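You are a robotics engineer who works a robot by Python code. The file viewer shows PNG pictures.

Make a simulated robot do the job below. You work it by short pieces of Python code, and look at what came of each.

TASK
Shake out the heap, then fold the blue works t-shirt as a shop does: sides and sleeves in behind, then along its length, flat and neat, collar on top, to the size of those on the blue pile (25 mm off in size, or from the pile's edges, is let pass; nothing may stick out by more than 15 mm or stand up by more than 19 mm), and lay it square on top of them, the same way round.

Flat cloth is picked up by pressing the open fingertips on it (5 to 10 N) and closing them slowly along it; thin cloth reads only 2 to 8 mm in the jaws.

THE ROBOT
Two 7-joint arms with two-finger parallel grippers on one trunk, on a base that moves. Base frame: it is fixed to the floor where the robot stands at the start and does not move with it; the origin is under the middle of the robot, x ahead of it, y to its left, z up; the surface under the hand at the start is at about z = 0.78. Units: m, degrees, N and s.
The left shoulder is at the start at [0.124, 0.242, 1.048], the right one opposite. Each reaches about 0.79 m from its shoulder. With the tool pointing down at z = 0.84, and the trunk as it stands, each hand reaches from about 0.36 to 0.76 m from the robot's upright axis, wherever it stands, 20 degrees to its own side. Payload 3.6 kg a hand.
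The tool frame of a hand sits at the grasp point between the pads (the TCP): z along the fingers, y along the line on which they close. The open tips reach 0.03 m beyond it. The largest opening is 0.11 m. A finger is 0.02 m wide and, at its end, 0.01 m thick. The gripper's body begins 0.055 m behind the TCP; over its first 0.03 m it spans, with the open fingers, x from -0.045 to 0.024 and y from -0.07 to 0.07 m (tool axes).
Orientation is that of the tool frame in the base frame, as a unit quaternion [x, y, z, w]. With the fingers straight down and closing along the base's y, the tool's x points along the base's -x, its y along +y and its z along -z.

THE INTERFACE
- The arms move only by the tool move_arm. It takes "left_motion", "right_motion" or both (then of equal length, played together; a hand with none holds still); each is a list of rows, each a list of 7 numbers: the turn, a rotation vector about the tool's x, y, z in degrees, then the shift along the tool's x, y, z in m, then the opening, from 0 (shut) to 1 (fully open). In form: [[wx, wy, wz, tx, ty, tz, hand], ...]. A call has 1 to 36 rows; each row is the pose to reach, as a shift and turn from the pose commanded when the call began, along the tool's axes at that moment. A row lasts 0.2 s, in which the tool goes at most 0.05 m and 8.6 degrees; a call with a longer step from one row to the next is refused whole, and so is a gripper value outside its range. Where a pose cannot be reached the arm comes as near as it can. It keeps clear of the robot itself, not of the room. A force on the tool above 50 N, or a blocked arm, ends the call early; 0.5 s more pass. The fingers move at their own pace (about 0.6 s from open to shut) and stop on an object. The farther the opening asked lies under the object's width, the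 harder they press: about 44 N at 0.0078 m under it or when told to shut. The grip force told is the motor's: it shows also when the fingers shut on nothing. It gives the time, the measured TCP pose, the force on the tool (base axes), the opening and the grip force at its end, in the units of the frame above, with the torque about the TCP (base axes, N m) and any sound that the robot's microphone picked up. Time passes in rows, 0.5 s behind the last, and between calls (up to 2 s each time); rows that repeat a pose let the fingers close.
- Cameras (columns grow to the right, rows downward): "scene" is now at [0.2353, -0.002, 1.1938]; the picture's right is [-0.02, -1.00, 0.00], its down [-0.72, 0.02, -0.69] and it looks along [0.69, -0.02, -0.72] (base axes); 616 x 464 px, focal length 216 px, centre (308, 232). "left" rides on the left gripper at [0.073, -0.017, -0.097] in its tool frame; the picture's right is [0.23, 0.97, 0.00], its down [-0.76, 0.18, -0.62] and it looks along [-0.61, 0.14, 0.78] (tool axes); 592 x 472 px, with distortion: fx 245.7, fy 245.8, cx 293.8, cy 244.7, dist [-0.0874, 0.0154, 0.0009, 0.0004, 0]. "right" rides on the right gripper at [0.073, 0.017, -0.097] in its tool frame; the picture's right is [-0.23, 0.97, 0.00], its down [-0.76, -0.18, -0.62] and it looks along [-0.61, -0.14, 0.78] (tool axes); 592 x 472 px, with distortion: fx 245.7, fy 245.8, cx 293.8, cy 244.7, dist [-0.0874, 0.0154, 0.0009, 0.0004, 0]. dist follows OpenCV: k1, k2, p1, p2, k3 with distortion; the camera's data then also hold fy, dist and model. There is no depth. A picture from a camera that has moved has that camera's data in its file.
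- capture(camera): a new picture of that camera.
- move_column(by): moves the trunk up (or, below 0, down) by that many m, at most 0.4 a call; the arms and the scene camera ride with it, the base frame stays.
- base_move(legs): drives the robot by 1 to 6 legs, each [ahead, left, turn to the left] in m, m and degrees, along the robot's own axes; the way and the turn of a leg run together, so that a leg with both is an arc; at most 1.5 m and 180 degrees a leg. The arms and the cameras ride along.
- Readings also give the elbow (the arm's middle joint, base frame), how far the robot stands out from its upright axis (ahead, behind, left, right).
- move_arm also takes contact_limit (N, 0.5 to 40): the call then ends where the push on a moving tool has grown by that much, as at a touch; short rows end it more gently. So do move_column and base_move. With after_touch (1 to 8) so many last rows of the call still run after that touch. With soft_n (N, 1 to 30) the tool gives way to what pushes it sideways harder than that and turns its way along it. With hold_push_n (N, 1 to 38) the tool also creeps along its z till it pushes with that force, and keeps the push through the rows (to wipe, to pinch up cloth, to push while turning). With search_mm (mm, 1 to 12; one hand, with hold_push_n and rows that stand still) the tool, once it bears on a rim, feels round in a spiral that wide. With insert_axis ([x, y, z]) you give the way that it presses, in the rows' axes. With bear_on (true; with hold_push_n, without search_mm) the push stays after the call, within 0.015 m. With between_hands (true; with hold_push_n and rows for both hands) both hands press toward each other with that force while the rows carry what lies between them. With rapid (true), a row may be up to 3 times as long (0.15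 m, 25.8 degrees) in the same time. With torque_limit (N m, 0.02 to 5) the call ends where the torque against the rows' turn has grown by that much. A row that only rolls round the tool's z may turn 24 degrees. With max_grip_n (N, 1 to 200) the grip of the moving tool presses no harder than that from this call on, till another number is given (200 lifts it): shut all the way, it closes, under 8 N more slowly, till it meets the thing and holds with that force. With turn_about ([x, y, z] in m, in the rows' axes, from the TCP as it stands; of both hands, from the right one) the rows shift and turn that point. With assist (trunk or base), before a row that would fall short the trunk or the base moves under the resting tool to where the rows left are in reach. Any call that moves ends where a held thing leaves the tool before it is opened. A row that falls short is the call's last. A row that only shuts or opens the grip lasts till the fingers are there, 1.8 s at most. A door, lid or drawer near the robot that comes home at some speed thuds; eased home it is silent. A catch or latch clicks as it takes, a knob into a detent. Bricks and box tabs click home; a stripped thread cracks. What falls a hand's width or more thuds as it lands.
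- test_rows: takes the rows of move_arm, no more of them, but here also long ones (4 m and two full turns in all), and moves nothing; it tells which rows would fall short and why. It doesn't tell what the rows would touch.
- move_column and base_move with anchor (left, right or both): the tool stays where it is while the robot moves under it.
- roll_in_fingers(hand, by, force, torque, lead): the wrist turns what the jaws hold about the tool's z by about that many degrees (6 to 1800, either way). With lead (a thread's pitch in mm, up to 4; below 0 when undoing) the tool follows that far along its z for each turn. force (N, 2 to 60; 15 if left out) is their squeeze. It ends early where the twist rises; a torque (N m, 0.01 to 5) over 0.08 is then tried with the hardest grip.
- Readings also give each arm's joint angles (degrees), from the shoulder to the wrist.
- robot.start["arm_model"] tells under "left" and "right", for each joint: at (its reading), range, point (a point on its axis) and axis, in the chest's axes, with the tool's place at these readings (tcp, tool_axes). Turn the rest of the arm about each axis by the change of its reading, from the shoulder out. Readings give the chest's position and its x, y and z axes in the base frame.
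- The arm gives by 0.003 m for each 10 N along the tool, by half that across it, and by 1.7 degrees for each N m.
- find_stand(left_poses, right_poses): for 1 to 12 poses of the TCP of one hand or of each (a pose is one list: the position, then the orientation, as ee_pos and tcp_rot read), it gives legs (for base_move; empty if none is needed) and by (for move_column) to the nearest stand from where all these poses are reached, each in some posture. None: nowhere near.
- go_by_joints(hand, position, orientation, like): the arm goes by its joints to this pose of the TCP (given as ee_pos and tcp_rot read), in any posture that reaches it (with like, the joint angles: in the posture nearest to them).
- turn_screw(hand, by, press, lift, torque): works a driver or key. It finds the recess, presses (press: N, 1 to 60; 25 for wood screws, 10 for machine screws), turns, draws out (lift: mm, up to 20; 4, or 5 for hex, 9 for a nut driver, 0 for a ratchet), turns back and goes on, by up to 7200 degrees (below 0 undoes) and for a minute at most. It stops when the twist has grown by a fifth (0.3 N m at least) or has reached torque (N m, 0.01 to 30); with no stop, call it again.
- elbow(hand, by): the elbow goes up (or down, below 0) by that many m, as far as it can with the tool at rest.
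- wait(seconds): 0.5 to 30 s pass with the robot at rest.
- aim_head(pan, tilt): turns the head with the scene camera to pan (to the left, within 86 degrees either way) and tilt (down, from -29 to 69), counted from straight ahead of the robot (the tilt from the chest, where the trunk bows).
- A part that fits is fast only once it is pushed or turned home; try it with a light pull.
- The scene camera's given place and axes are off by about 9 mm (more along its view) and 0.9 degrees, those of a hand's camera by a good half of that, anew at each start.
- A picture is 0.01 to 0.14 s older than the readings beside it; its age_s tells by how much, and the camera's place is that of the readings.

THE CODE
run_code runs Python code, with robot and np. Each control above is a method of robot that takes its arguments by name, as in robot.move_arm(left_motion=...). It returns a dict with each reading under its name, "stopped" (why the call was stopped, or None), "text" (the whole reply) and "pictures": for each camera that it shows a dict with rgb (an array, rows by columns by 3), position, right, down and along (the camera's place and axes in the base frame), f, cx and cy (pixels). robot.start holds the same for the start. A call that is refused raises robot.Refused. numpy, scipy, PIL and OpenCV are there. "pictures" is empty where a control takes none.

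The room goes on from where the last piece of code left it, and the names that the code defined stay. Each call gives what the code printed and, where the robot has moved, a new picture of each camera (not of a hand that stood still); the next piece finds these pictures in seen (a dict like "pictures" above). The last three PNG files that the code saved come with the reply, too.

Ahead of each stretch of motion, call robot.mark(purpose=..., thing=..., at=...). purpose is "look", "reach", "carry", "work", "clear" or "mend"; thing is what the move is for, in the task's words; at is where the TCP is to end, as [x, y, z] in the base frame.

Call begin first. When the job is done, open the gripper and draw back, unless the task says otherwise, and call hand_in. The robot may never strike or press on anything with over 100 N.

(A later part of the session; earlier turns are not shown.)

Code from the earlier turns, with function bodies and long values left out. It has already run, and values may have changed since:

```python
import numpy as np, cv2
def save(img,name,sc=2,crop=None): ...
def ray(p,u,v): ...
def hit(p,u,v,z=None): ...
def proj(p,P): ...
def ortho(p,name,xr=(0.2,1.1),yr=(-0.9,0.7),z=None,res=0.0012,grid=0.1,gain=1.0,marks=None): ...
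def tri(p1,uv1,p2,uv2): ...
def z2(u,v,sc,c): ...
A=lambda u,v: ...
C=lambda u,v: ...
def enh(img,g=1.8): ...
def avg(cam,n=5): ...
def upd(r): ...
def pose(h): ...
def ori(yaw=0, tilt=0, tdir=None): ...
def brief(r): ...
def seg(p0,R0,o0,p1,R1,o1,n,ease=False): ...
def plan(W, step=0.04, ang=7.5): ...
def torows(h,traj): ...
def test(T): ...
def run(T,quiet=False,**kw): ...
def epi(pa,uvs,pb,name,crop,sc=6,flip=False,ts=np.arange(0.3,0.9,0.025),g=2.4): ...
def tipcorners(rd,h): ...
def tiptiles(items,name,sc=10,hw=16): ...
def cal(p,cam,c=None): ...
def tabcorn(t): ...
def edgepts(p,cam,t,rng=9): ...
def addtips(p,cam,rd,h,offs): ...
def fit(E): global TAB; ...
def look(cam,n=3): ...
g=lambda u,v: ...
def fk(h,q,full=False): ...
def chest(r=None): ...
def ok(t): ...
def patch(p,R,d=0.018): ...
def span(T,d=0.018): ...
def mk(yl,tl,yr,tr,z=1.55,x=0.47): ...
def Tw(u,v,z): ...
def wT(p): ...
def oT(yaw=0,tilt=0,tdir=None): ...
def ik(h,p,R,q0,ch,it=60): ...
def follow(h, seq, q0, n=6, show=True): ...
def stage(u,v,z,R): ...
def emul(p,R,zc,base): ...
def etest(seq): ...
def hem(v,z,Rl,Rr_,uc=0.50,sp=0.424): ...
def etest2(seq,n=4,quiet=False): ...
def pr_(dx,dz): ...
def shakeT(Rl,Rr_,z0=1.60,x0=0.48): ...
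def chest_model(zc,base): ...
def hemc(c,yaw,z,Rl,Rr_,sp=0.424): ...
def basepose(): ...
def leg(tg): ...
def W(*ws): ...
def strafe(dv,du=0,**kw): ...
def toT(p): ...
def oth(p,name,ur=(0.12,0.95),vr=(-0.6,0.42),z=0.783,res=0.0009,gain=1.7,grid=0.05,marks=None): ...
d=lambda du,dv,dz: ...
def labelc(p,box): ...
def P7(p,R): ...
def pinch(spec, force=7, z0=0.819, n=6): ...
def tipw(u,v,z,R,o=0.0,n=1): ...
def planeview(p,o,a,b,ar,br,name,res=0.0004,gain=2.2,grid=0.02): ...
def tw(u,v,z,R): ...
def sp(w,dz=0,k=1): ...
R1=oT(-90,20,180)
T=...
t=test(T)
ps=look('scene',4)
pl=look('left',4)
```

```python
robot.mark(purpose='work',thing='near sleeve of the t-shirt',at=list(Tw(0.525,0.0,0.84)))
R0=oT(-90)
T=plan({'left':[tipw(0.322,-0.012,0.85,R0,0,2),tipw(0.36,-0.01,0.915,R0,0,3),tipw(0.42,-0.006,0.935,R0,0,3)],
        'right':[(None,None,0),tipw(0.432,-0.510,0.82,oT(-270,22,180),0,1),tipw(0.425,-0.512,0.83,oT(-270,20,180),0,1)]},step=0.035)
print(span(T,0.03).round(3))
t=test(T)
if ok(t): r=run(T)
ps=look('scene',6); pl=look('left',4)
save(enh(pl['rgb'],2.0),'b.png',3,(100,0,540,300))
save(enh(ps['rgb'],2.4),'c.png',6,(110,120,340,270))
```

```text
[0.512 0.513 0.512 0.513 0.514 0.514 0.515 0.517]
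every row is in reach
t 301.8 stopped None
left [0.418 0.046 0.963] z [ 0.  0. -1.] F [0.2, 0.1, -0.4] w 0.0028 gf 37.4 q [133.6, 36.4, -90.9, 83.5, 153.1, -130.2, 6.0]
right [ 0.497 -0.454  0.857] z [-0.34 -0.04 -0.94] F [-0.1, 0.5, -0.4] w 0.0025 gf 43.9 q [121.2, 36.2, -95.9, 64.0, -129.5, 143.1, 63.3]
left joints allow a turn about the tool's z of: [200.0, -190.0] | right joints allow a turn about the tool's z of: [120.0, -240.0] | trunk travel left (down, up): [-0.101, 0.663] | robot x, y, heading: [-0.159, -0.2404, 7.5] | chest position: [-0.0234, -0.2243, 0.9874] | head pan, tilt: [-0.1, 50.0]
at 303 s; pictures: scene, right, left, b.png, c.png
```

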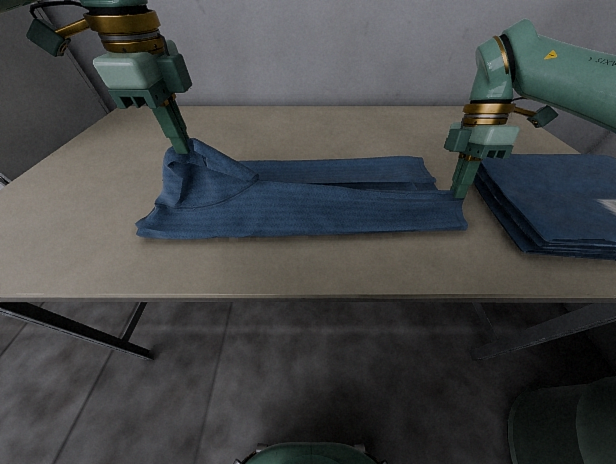

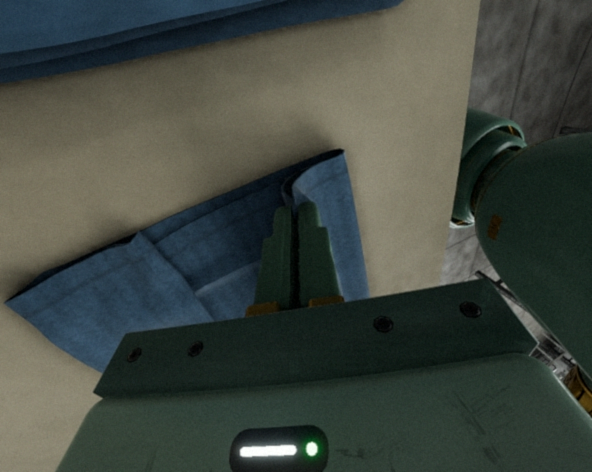

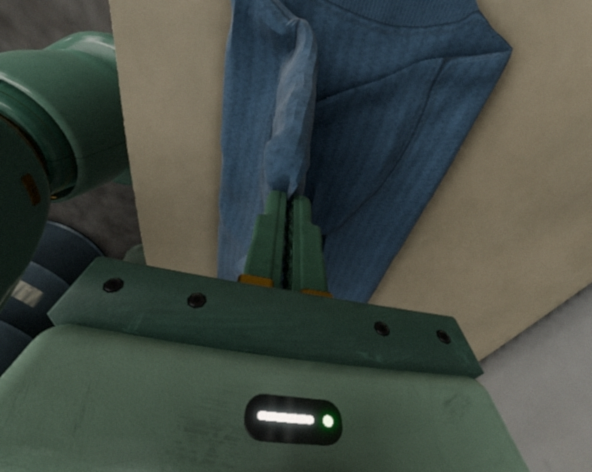

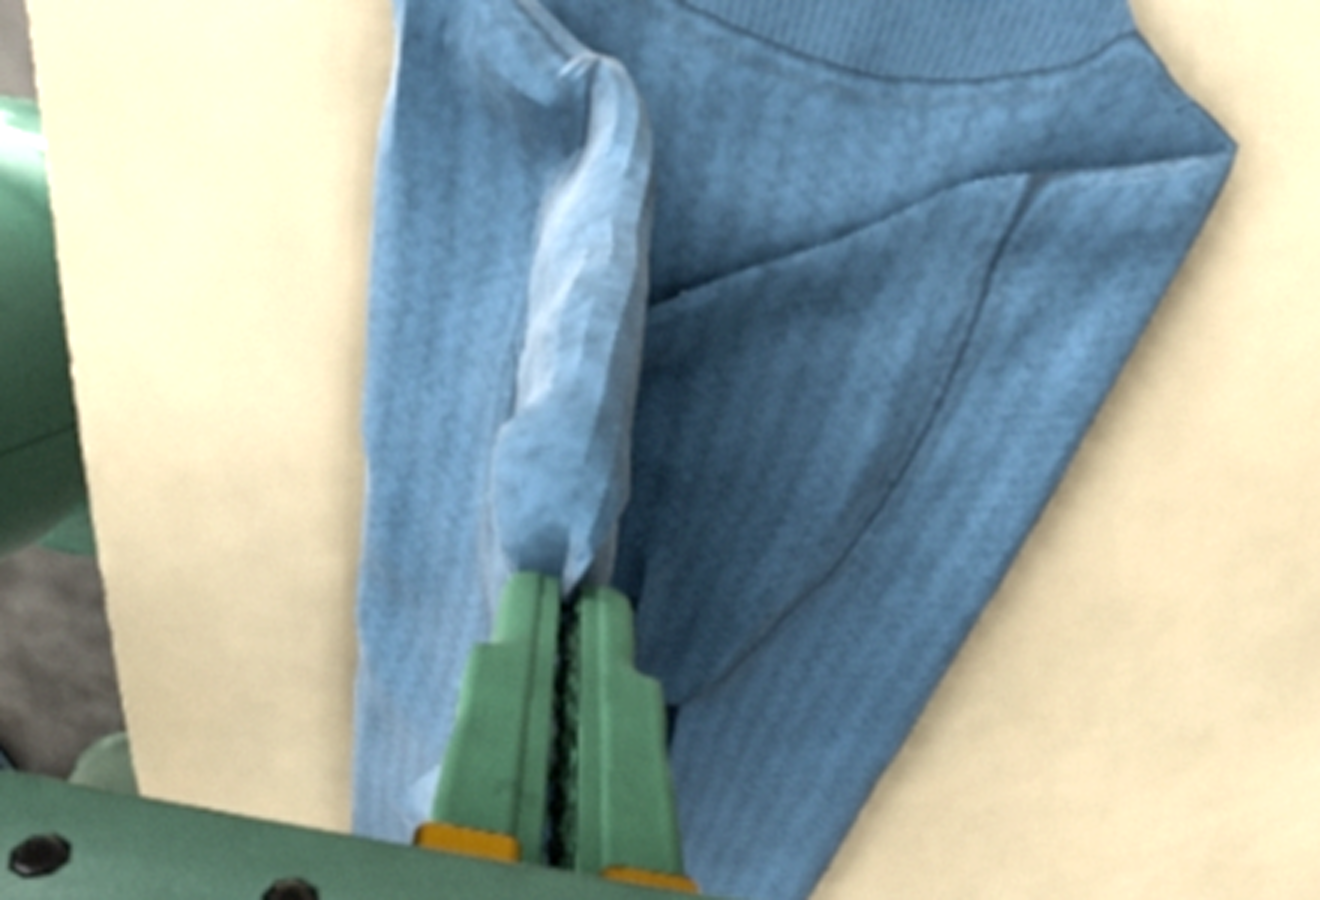

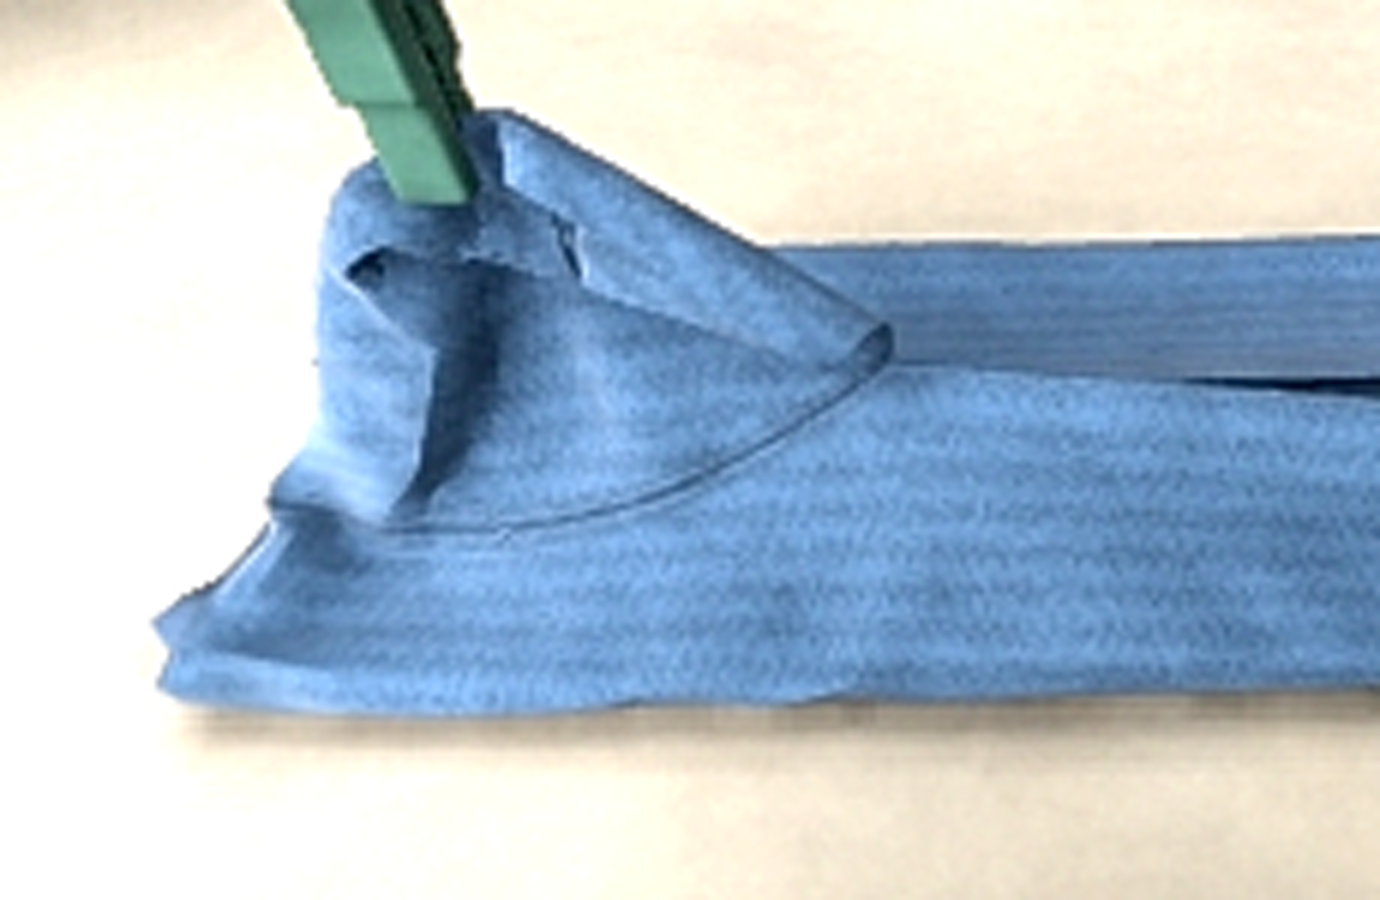

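```python
T=plan({'left':[tipw(0.47,-0.003,0.895,R0,0,2),tipw(0.50,0.0,0.85,R0,0,2),tipw(0.516,0.002,0.815,R0,0,2)],
        'right':[tipw(0.43,-0.511,0.82,oT(-270,22,180),0,1),tipw(0.436,-0.51,0.81,oT(-270,25,180),0,1),tipw(0.44,-0.51,0.802,oT(-270,28,180),0,1)]},step=0.035)
print(span(T,0.03).round(3))
t=test(T)
if ok(t): r=run(T)
ps=look('scene',8); pl=look('left',4)
save(enh(pl['rgb'],2.0),'b.png',3,(0,0,440,300))
save(enh(ps['rgb'],2.4),'c.png',6,(110,120,340,270))
oth(ps,'a.png',ur=(0.25,0.72),vr=(-0.6,0.2),z=0.79,res=0.0006,gain=2.2,grid=0.05)
```

```text
[0.515 0.515 0.515 0.516 0.516 0.518]
every row is in reach
t 304.8 stopped None
left [0.51  0.066 0.844] z [-0.01  0.   -1.  ] F [0.3, -0.2, -0.1] w 0.0028 gf 37.6 q [115.1, 25.5, -84.2, 58.4, 130.0, -121.1, -16.0]
right [ 0.514 -0.449  0.829] z [-0.46 -0.06 -0.89] F [-0.1, 1.1, -0.3] w 0.0025 gf 44.0 q [119.5, 25.9, -105.2, 45.3, -128.0, 147.6, 50.2]
left joints allow a turn about the tool's z of: [180.0, -210.0] | right joints allow a turn about the tool's z of: [130.0, -220.0] | trunk travel left (down, up): [-0.101, 0.663] | robot x, y, heading: [-0.159, -0.2404, 7.5] | chest position: [-0.0235, -0.2244, 0.9874] | head pan, tilt: [-0.1, 50.0]
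at 305 s; pictures: scene, right, left, b.png, c.png, a.png
```

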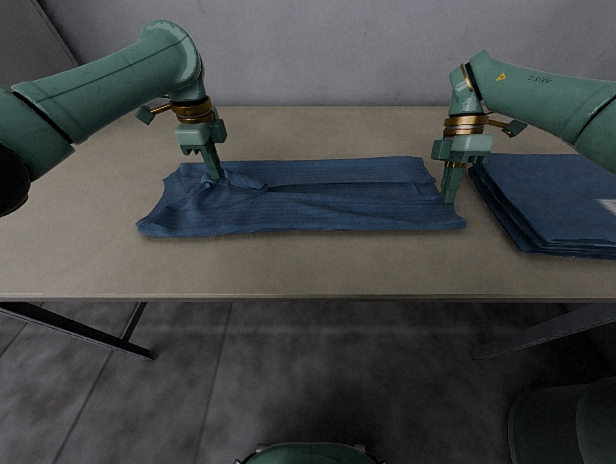

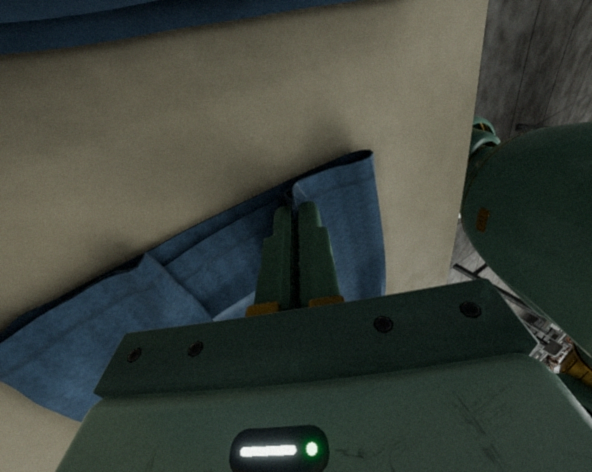

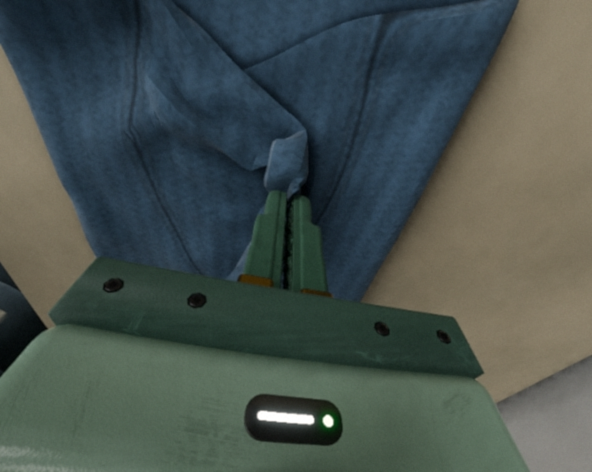

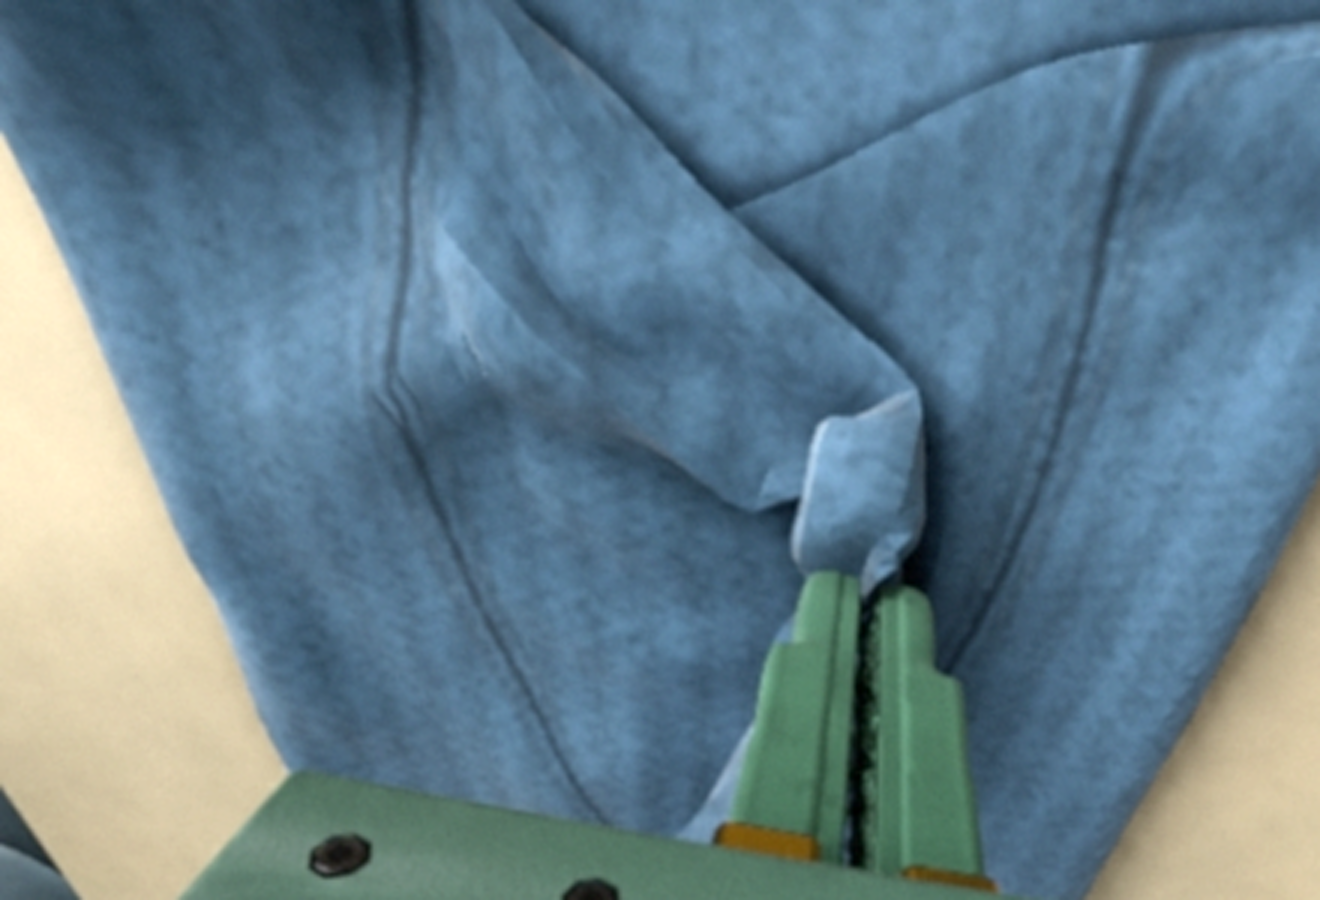

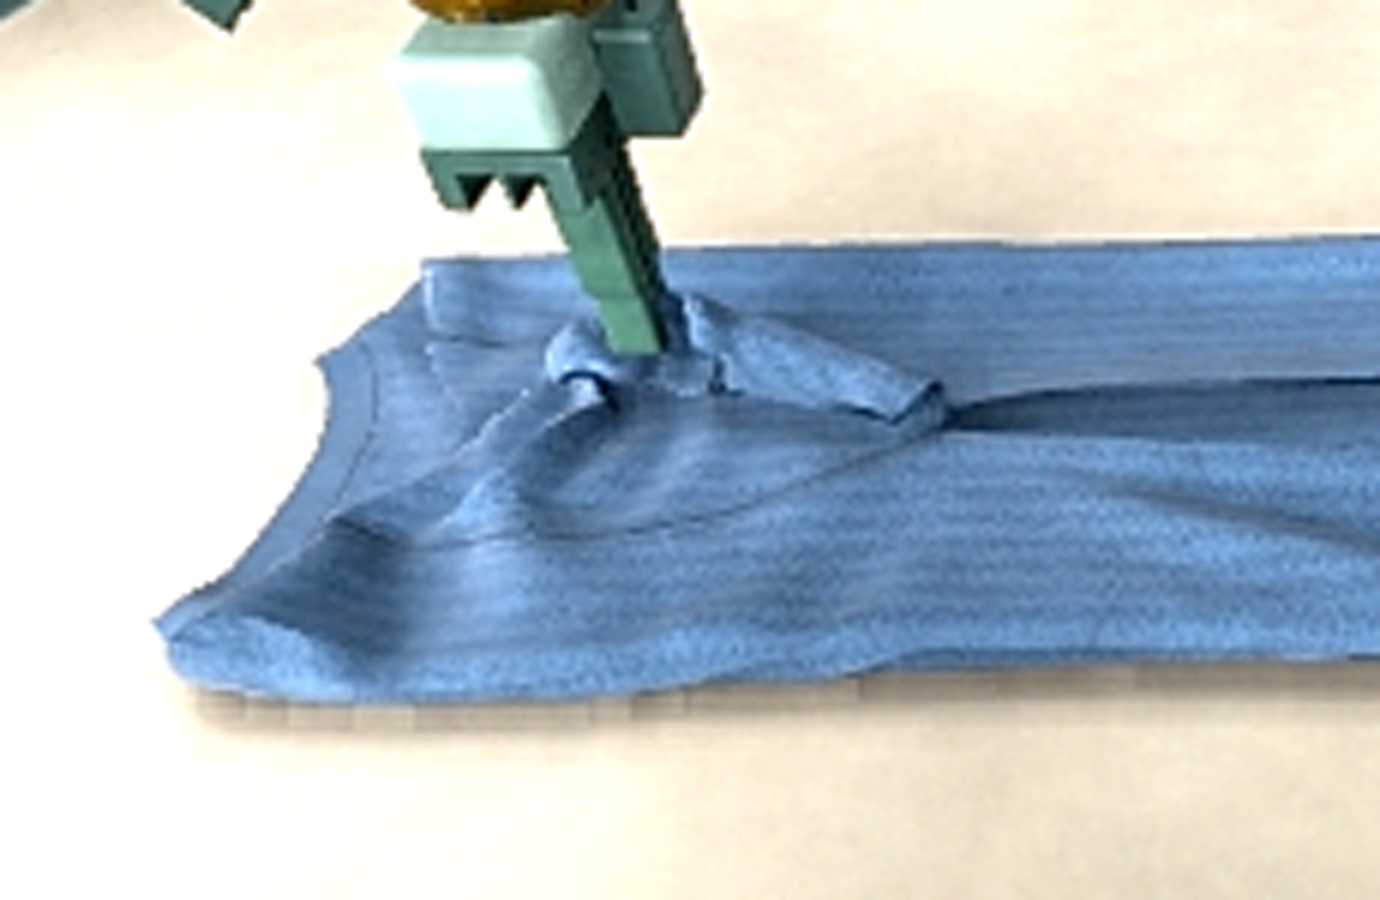

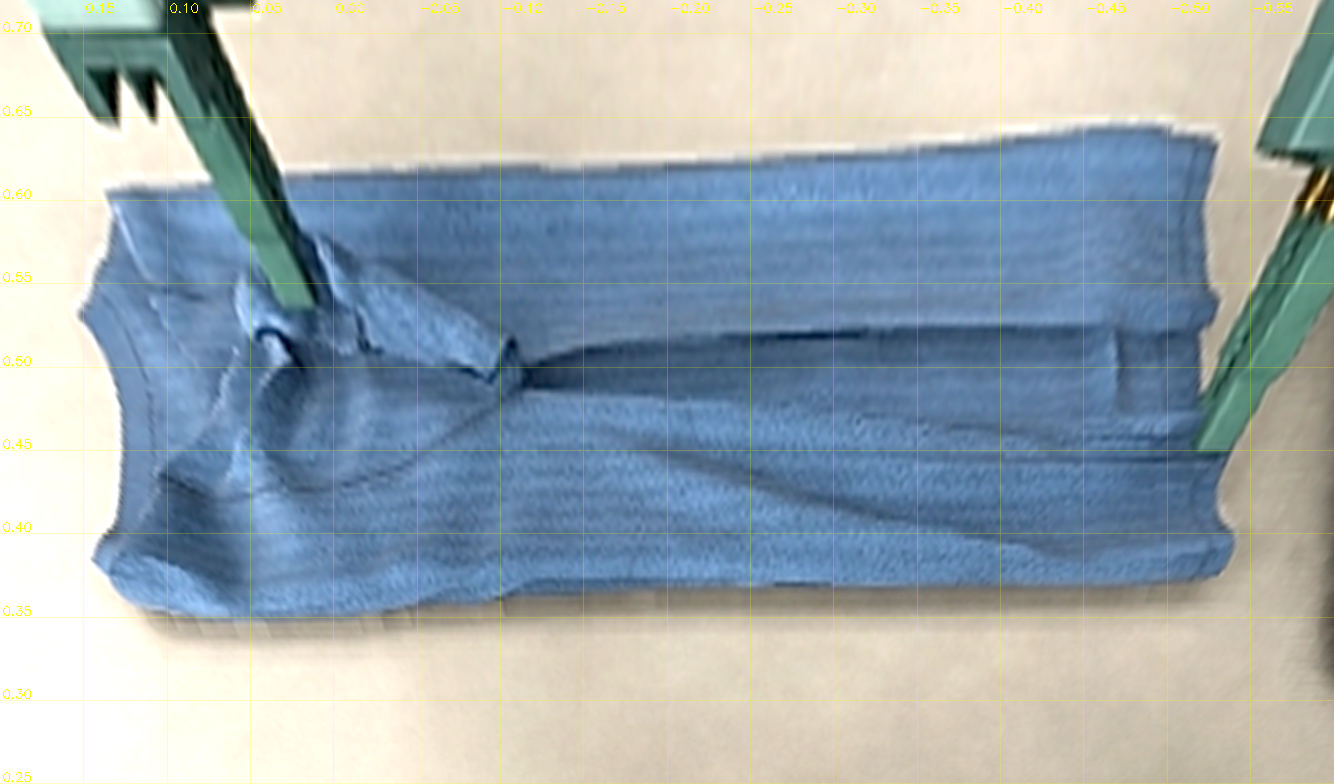

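```python
robot.mark(purpose='clear',thing='near sleeve of the t-shirt',at=list(Tw(0.48,-0.03,0.875)))
T=plan({'left':[tipw(0.516,0.002,0.808,R0,0,1),tipw(0.516,0.002,0.808,R0,0.15,1),tipw(0.53,0.002,0.812,R0,0.18,2),tipw(0.52,-0.005,0.845,R0,0.3,1),(Tw(0.485,-0.035,0.885),oT(-100),0.09/0.11,3)]})
t=test(T)
if ok(t): r=run(T)
ps=look('scene',8); pl=look('left',8)
save(enh(pl['rgb'],2.0),'b.png',3,(60,0,500,300))
save(enh(ps['rgb'],2.4),'c.png',9,(130,150,285,250))
oth(pl,'a.png',ur=(0.32,0.62),vr=(-0.18,0.14),z=0.80,res=0.0003,gain=2.0,grid=0.02)
```

```text
every row is in reach
t 311.7 stopped None
left [0.486 0.026 0.885] z [ 0.01 -0.   -1.  ] F [0.3, 0.1, -0.1] w 0.0897 gf 0.0 q [119.0, 26.3, -83.3, 68.5, 136.2, -125.7, -12.9]
right [ 0.514 -0.449  0.829] z [-0.46 -0.06 -0.89] F [0.2, 0.3, -0.1] w 0.0025 gf 44.0 q [119.5, 26.0, -105.1, 45.4, -128.0, 147.6, 50.3]
left joints allow a turn about the tool's z of: [180.0, -210.0] | trunk travel left (down, up): [-0.101, 0.663] | robot x, y, heading: [-0.159, -0.2404, 7.5] | chest position: [-0.0234, -0.2245, 0.9874] | head pan, tilt: [-0.1, 50.0]
at 312 s; pictures: scene, left, b.png, c.png, a.png
```

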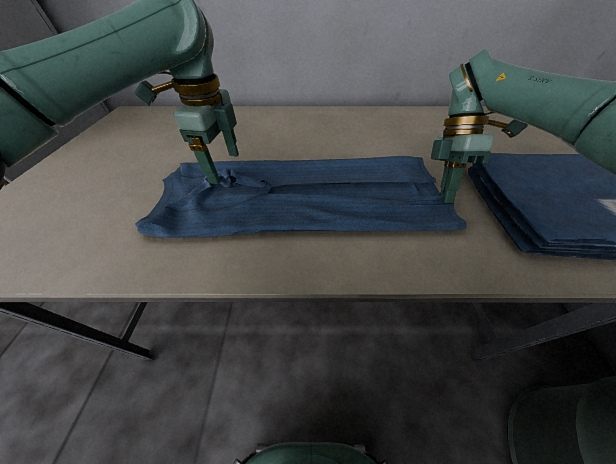

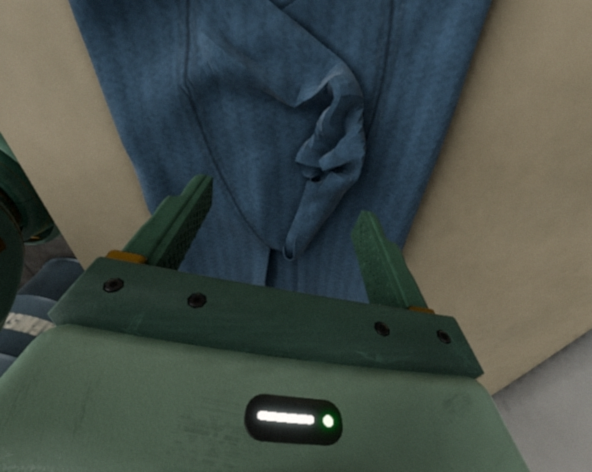

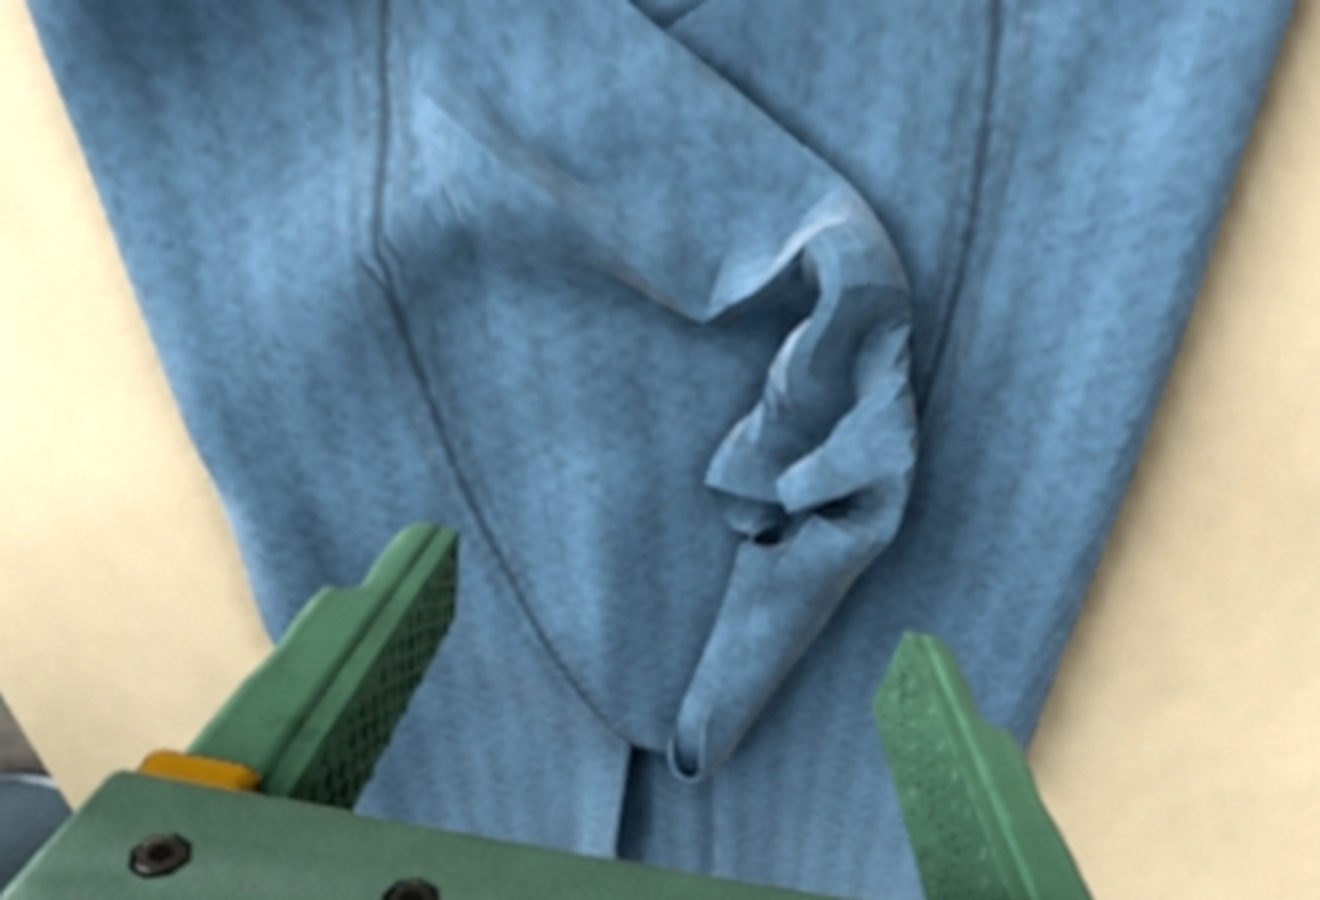

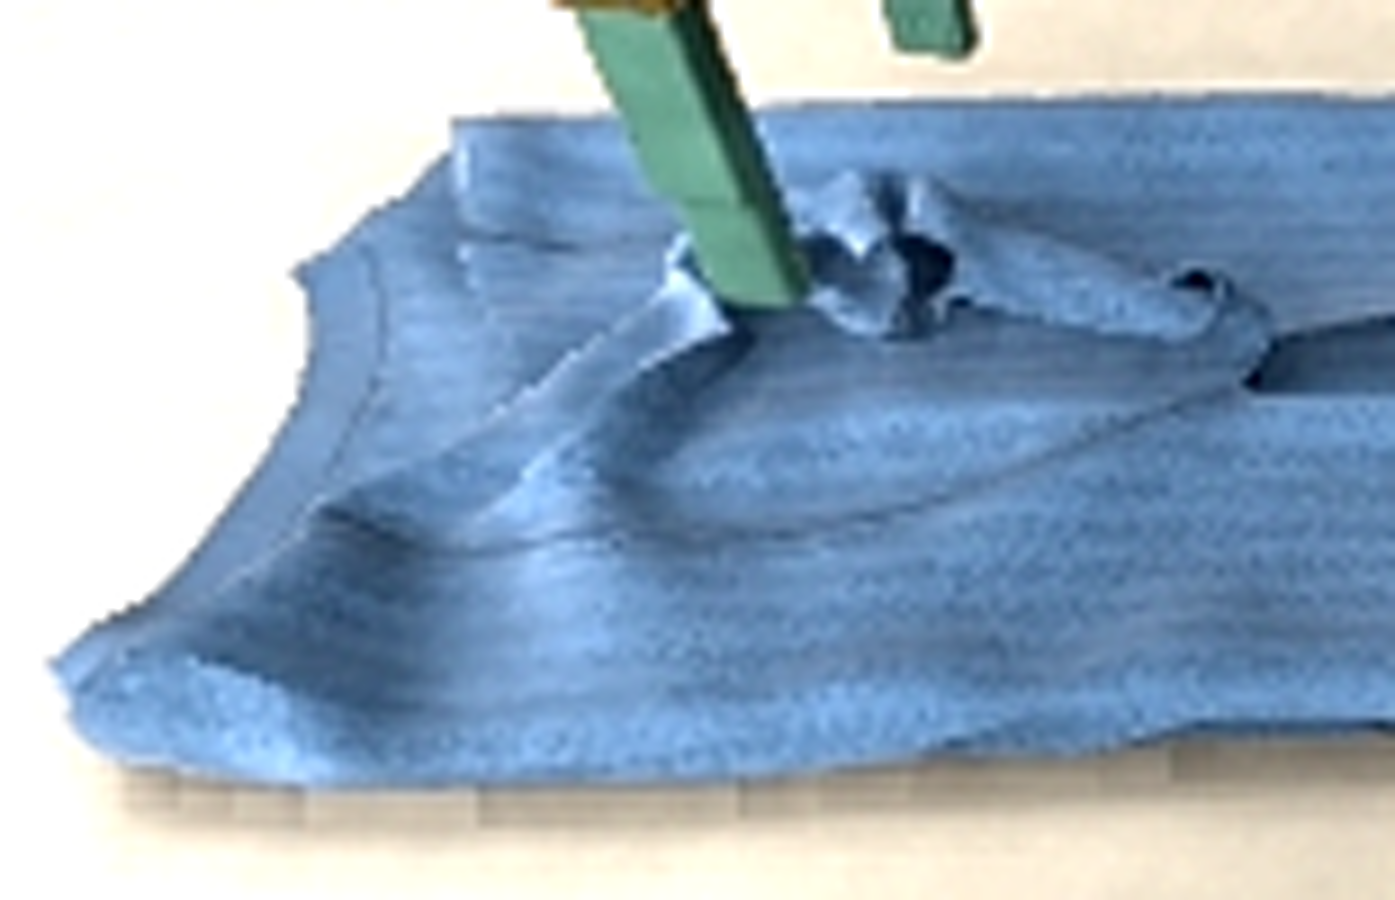

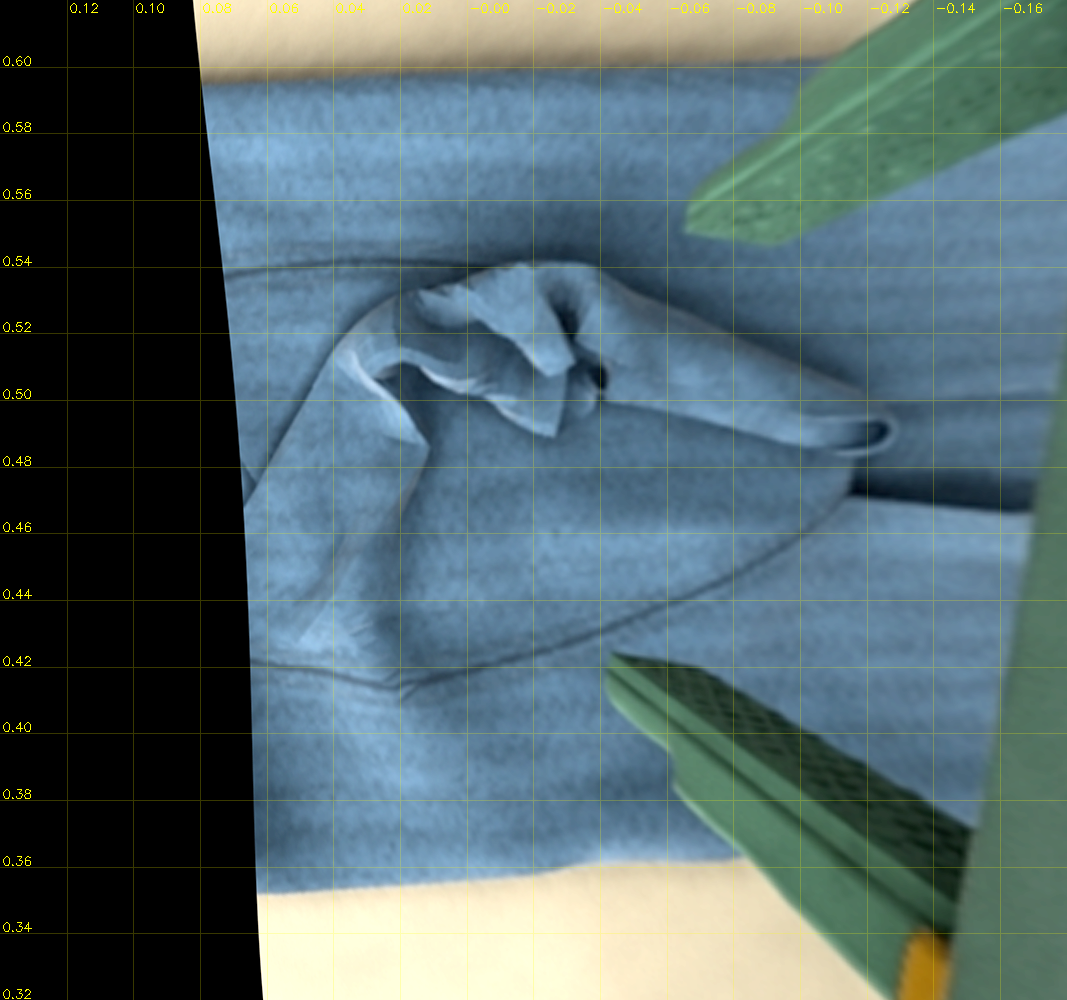

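```python
def spread(h,pin,hd,wmax,ztip,tilt=3,branch=None,up=0.05,n=9,force=None):
    # pin: (u,v) of the resting pad; hd: heading (deg, T) of the moving finger
    yaw=branch if branch is not None else hd-90
    R_=oT(yaw,tilt,hd);nn=Tw(np.cos(np.radians(hd)),np.sin(np.radians(hd)),0);y=R_.apply([0,1,0]);y=y*np.sign(y@nn)
    Pin=Tw(pin[0],pin[1],ztip)
    def sp(w,dz=0,k=1): return (Pin+y*w/2-R_.apply([0,0,0.03])+[0,0,dz],R_,w/0.11,k)
    T=plan({h:[sp(0.004,0.04,3),sp(0.004,0,3)]})
    T2=plan({h:[sp(0.004,0.04,3),sp(0.004,0,3),sp(wmax,0,n),sp(wmax,up,2)]})
    if not ok(test(T2)): return None
    r=run(T,quiet=True);print('F',r[h+'_force'],r[h+'_ee_pos'],r['stopped'])
    if r['stopped']: return r
    return run(plan({h:[sp(wmax,0,n),sp(wmax,up,2)]}))
robot.mark(purpose='work',thing='cuff of the near sleeve (smoothing)',at=list(Tw(0.52,-0.025,0.82)))
r=spread('left',(0.466,-0.02),-5,0.108,0.7895)
ps=look('scene',8); pl=look('left',8)
save(enh(ps['rgb'],2.4),'c.png',9,(130,150,285,250))
oth(pl,'a.png',ur=(0.32,0.64),vr=(-0.18,0.14),z=0.797,res=0.0003,gain=2.0,grid=0.02)
```

```text
every row is in reach
F [0.3, 0.2, 1.6] [0.4646, 0.0381, 0.8198] None
t 315.8 stopped None
left [0.518 0.041 0.871] z [ 0.05  0.   -1.  ] F [0.3, 0.3, -0.4] w 0.1077 gf 0.0 q [116.3, 23.4, -80.6, 59.7, 128.3, -122.4, -16.8]
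right [ 0.514 -0.449  0.828] z [-0.46 -0.06 -0.89] F [0.2, 0.2, 0.1] w 0.0025 gf 43.8 q [119.5, 26.0, -105.1, 45.4, -128.0, 147.6, 50.3]
left joints allow a turn about the tool's z of: [170.0, -210.0] | trunk travel left (down, up): [-0.101, 0.663] | robot x, y, heading: [-0.159, -0.2404, 7.5] | chest position: [-0.0232, -0.2243, 0.9873] | head pan, tilt: [-0.1, 50.0]
at 316 s; pictures: scene, left, c.png, a.png
```

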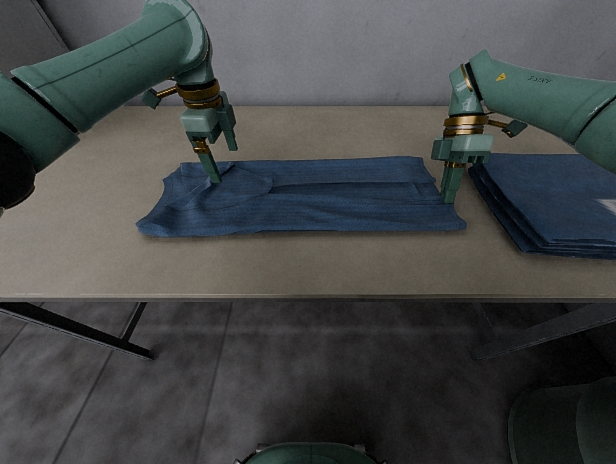

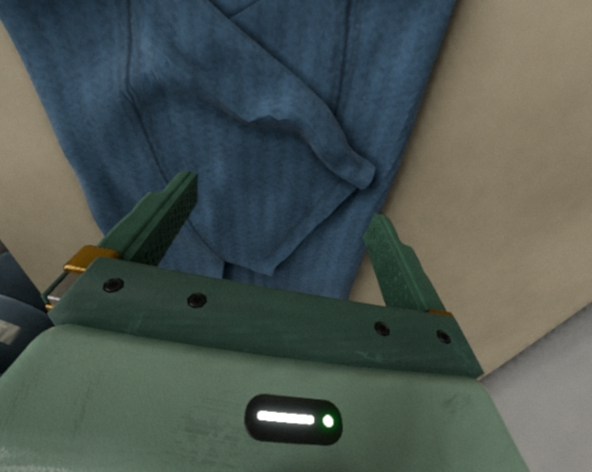

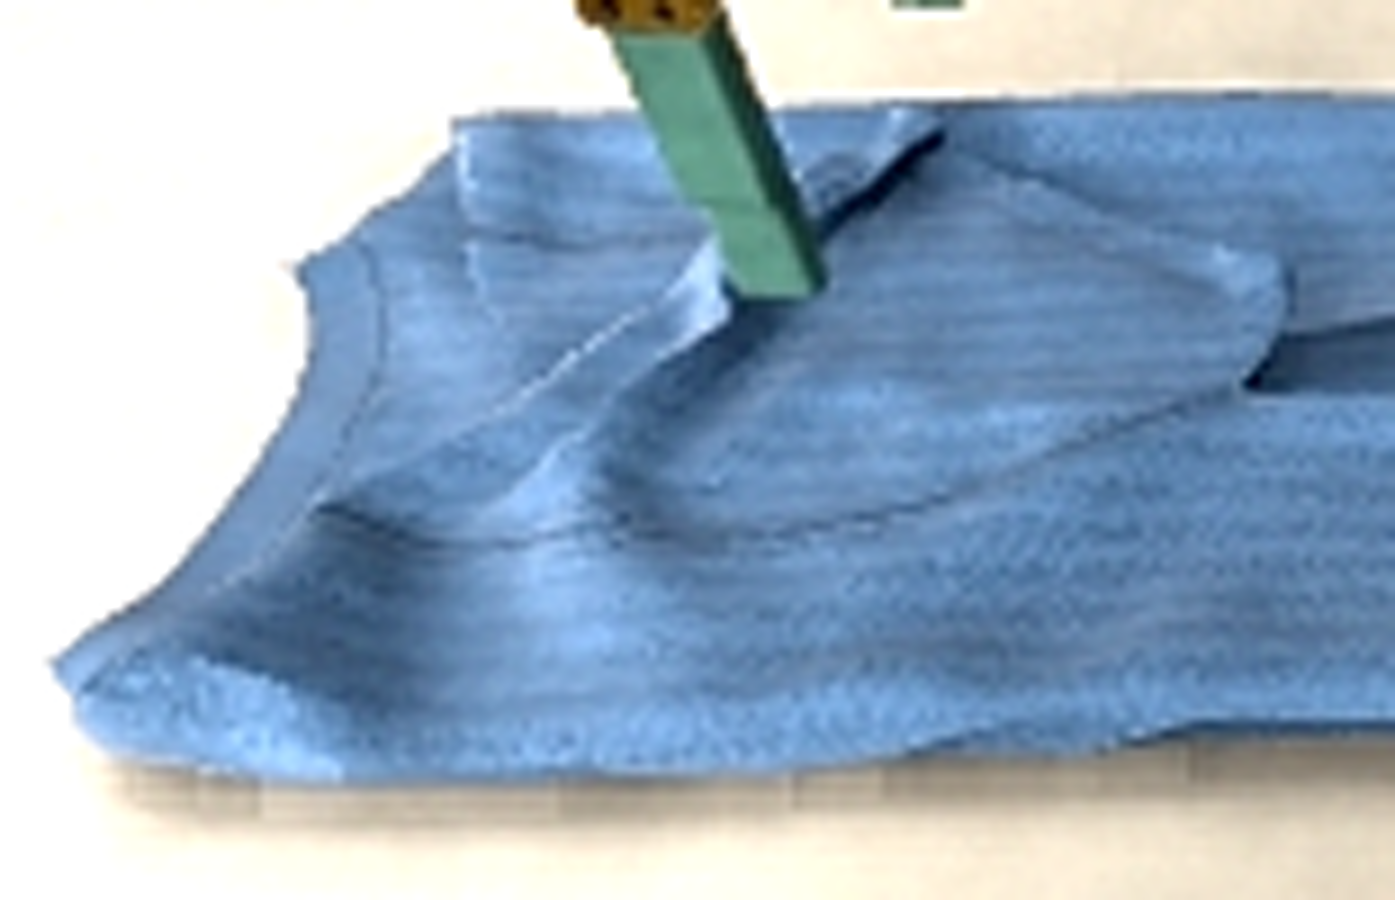

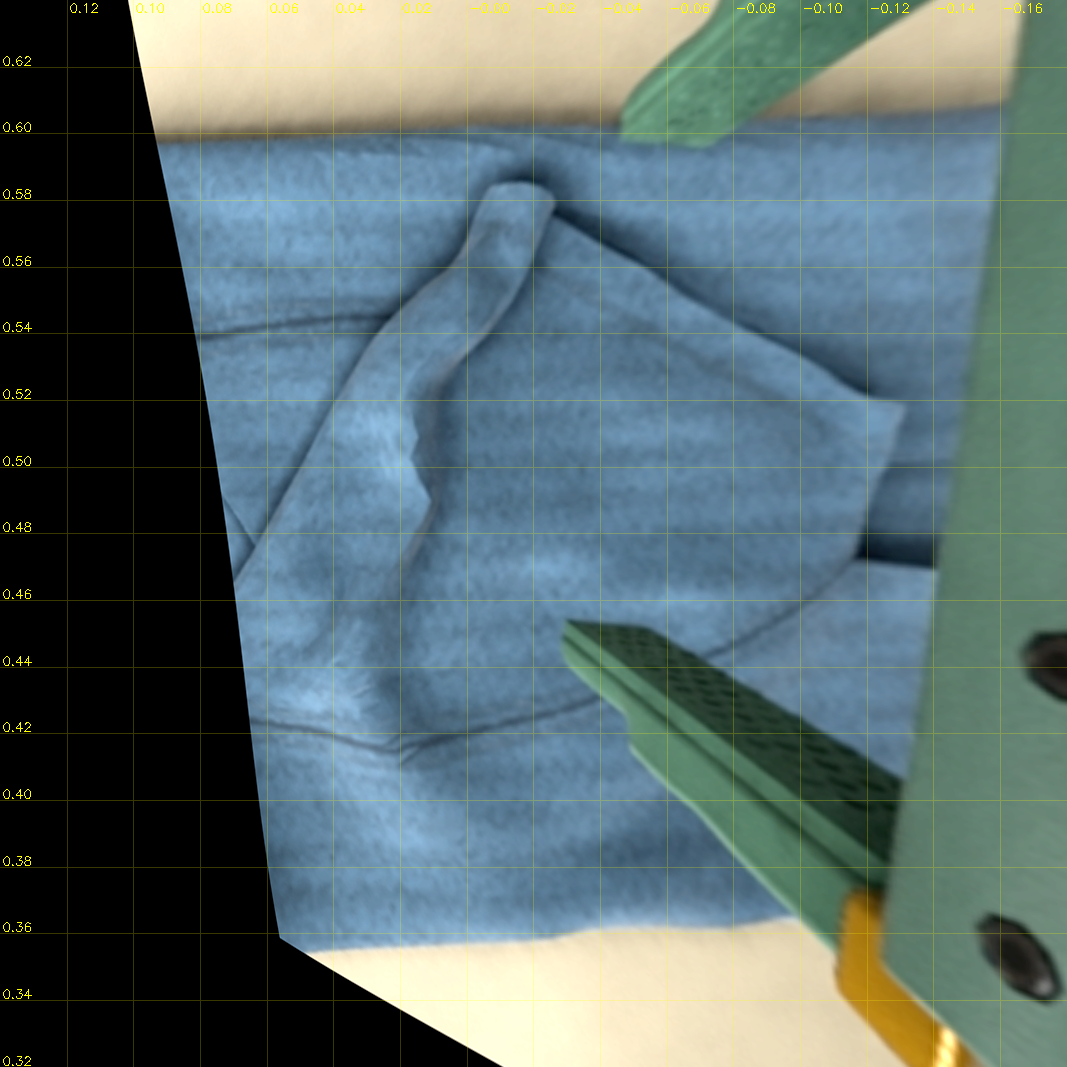

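```python
robot.mark(purpose='work',thing='top edge of the near sleeve (smoothing)',at=list(Tw(0.54,0.015,0.82)))
r=spread('left',(0.522,-0.017),58,0.075,0.7895,n=7)
ps=look('scene',8); pl=look('left',8)
save(enh(ps['rgb'],2.4),'c.png',9,(130,150,285,250))
oth(pl,'a.png',ur=(0.32,0.64),vr=(-0.14,0.18),z=0.797,res=0.0003,gain=2.0,grid=0.02)
```

```text
every row is in reach
F [0.5, 0.5, 0.8] [0.5197, 0.0483, 0.8204] None
t 320.9 stopped None
left [0.535 0.081 0.871] z [ 0.02  0.04 -1.  ] F [0.5, 0.2, -0.5] w 0.0753 gf 0.1 q [121.2, 20.4, -92.3, 46.0, 133.0, -118.4, 33.6]
right [ 0.514 -0.449  0.828] z [-0.46 -0.06 -0.89] F [0.0, 0.7, -0.5] w 0.0025 gf 44.5 q [119.5, 26.0, -105.1, 45.4, -128.0, 147.6, 50.3]
left joints allow a turn about the tool's z of: [220.0, -150.0] | trunk travel left (down, up): [-0.101, 0.663] | robot x, y, heading: [-0.159, -0.2404, 7.5] | chest position: [-0.0233, -0.2242, 0.9873] | head pan, tilt: [-0.1, 50.0]
at 321 s; pictures: scene, left, c.png, a.png
```

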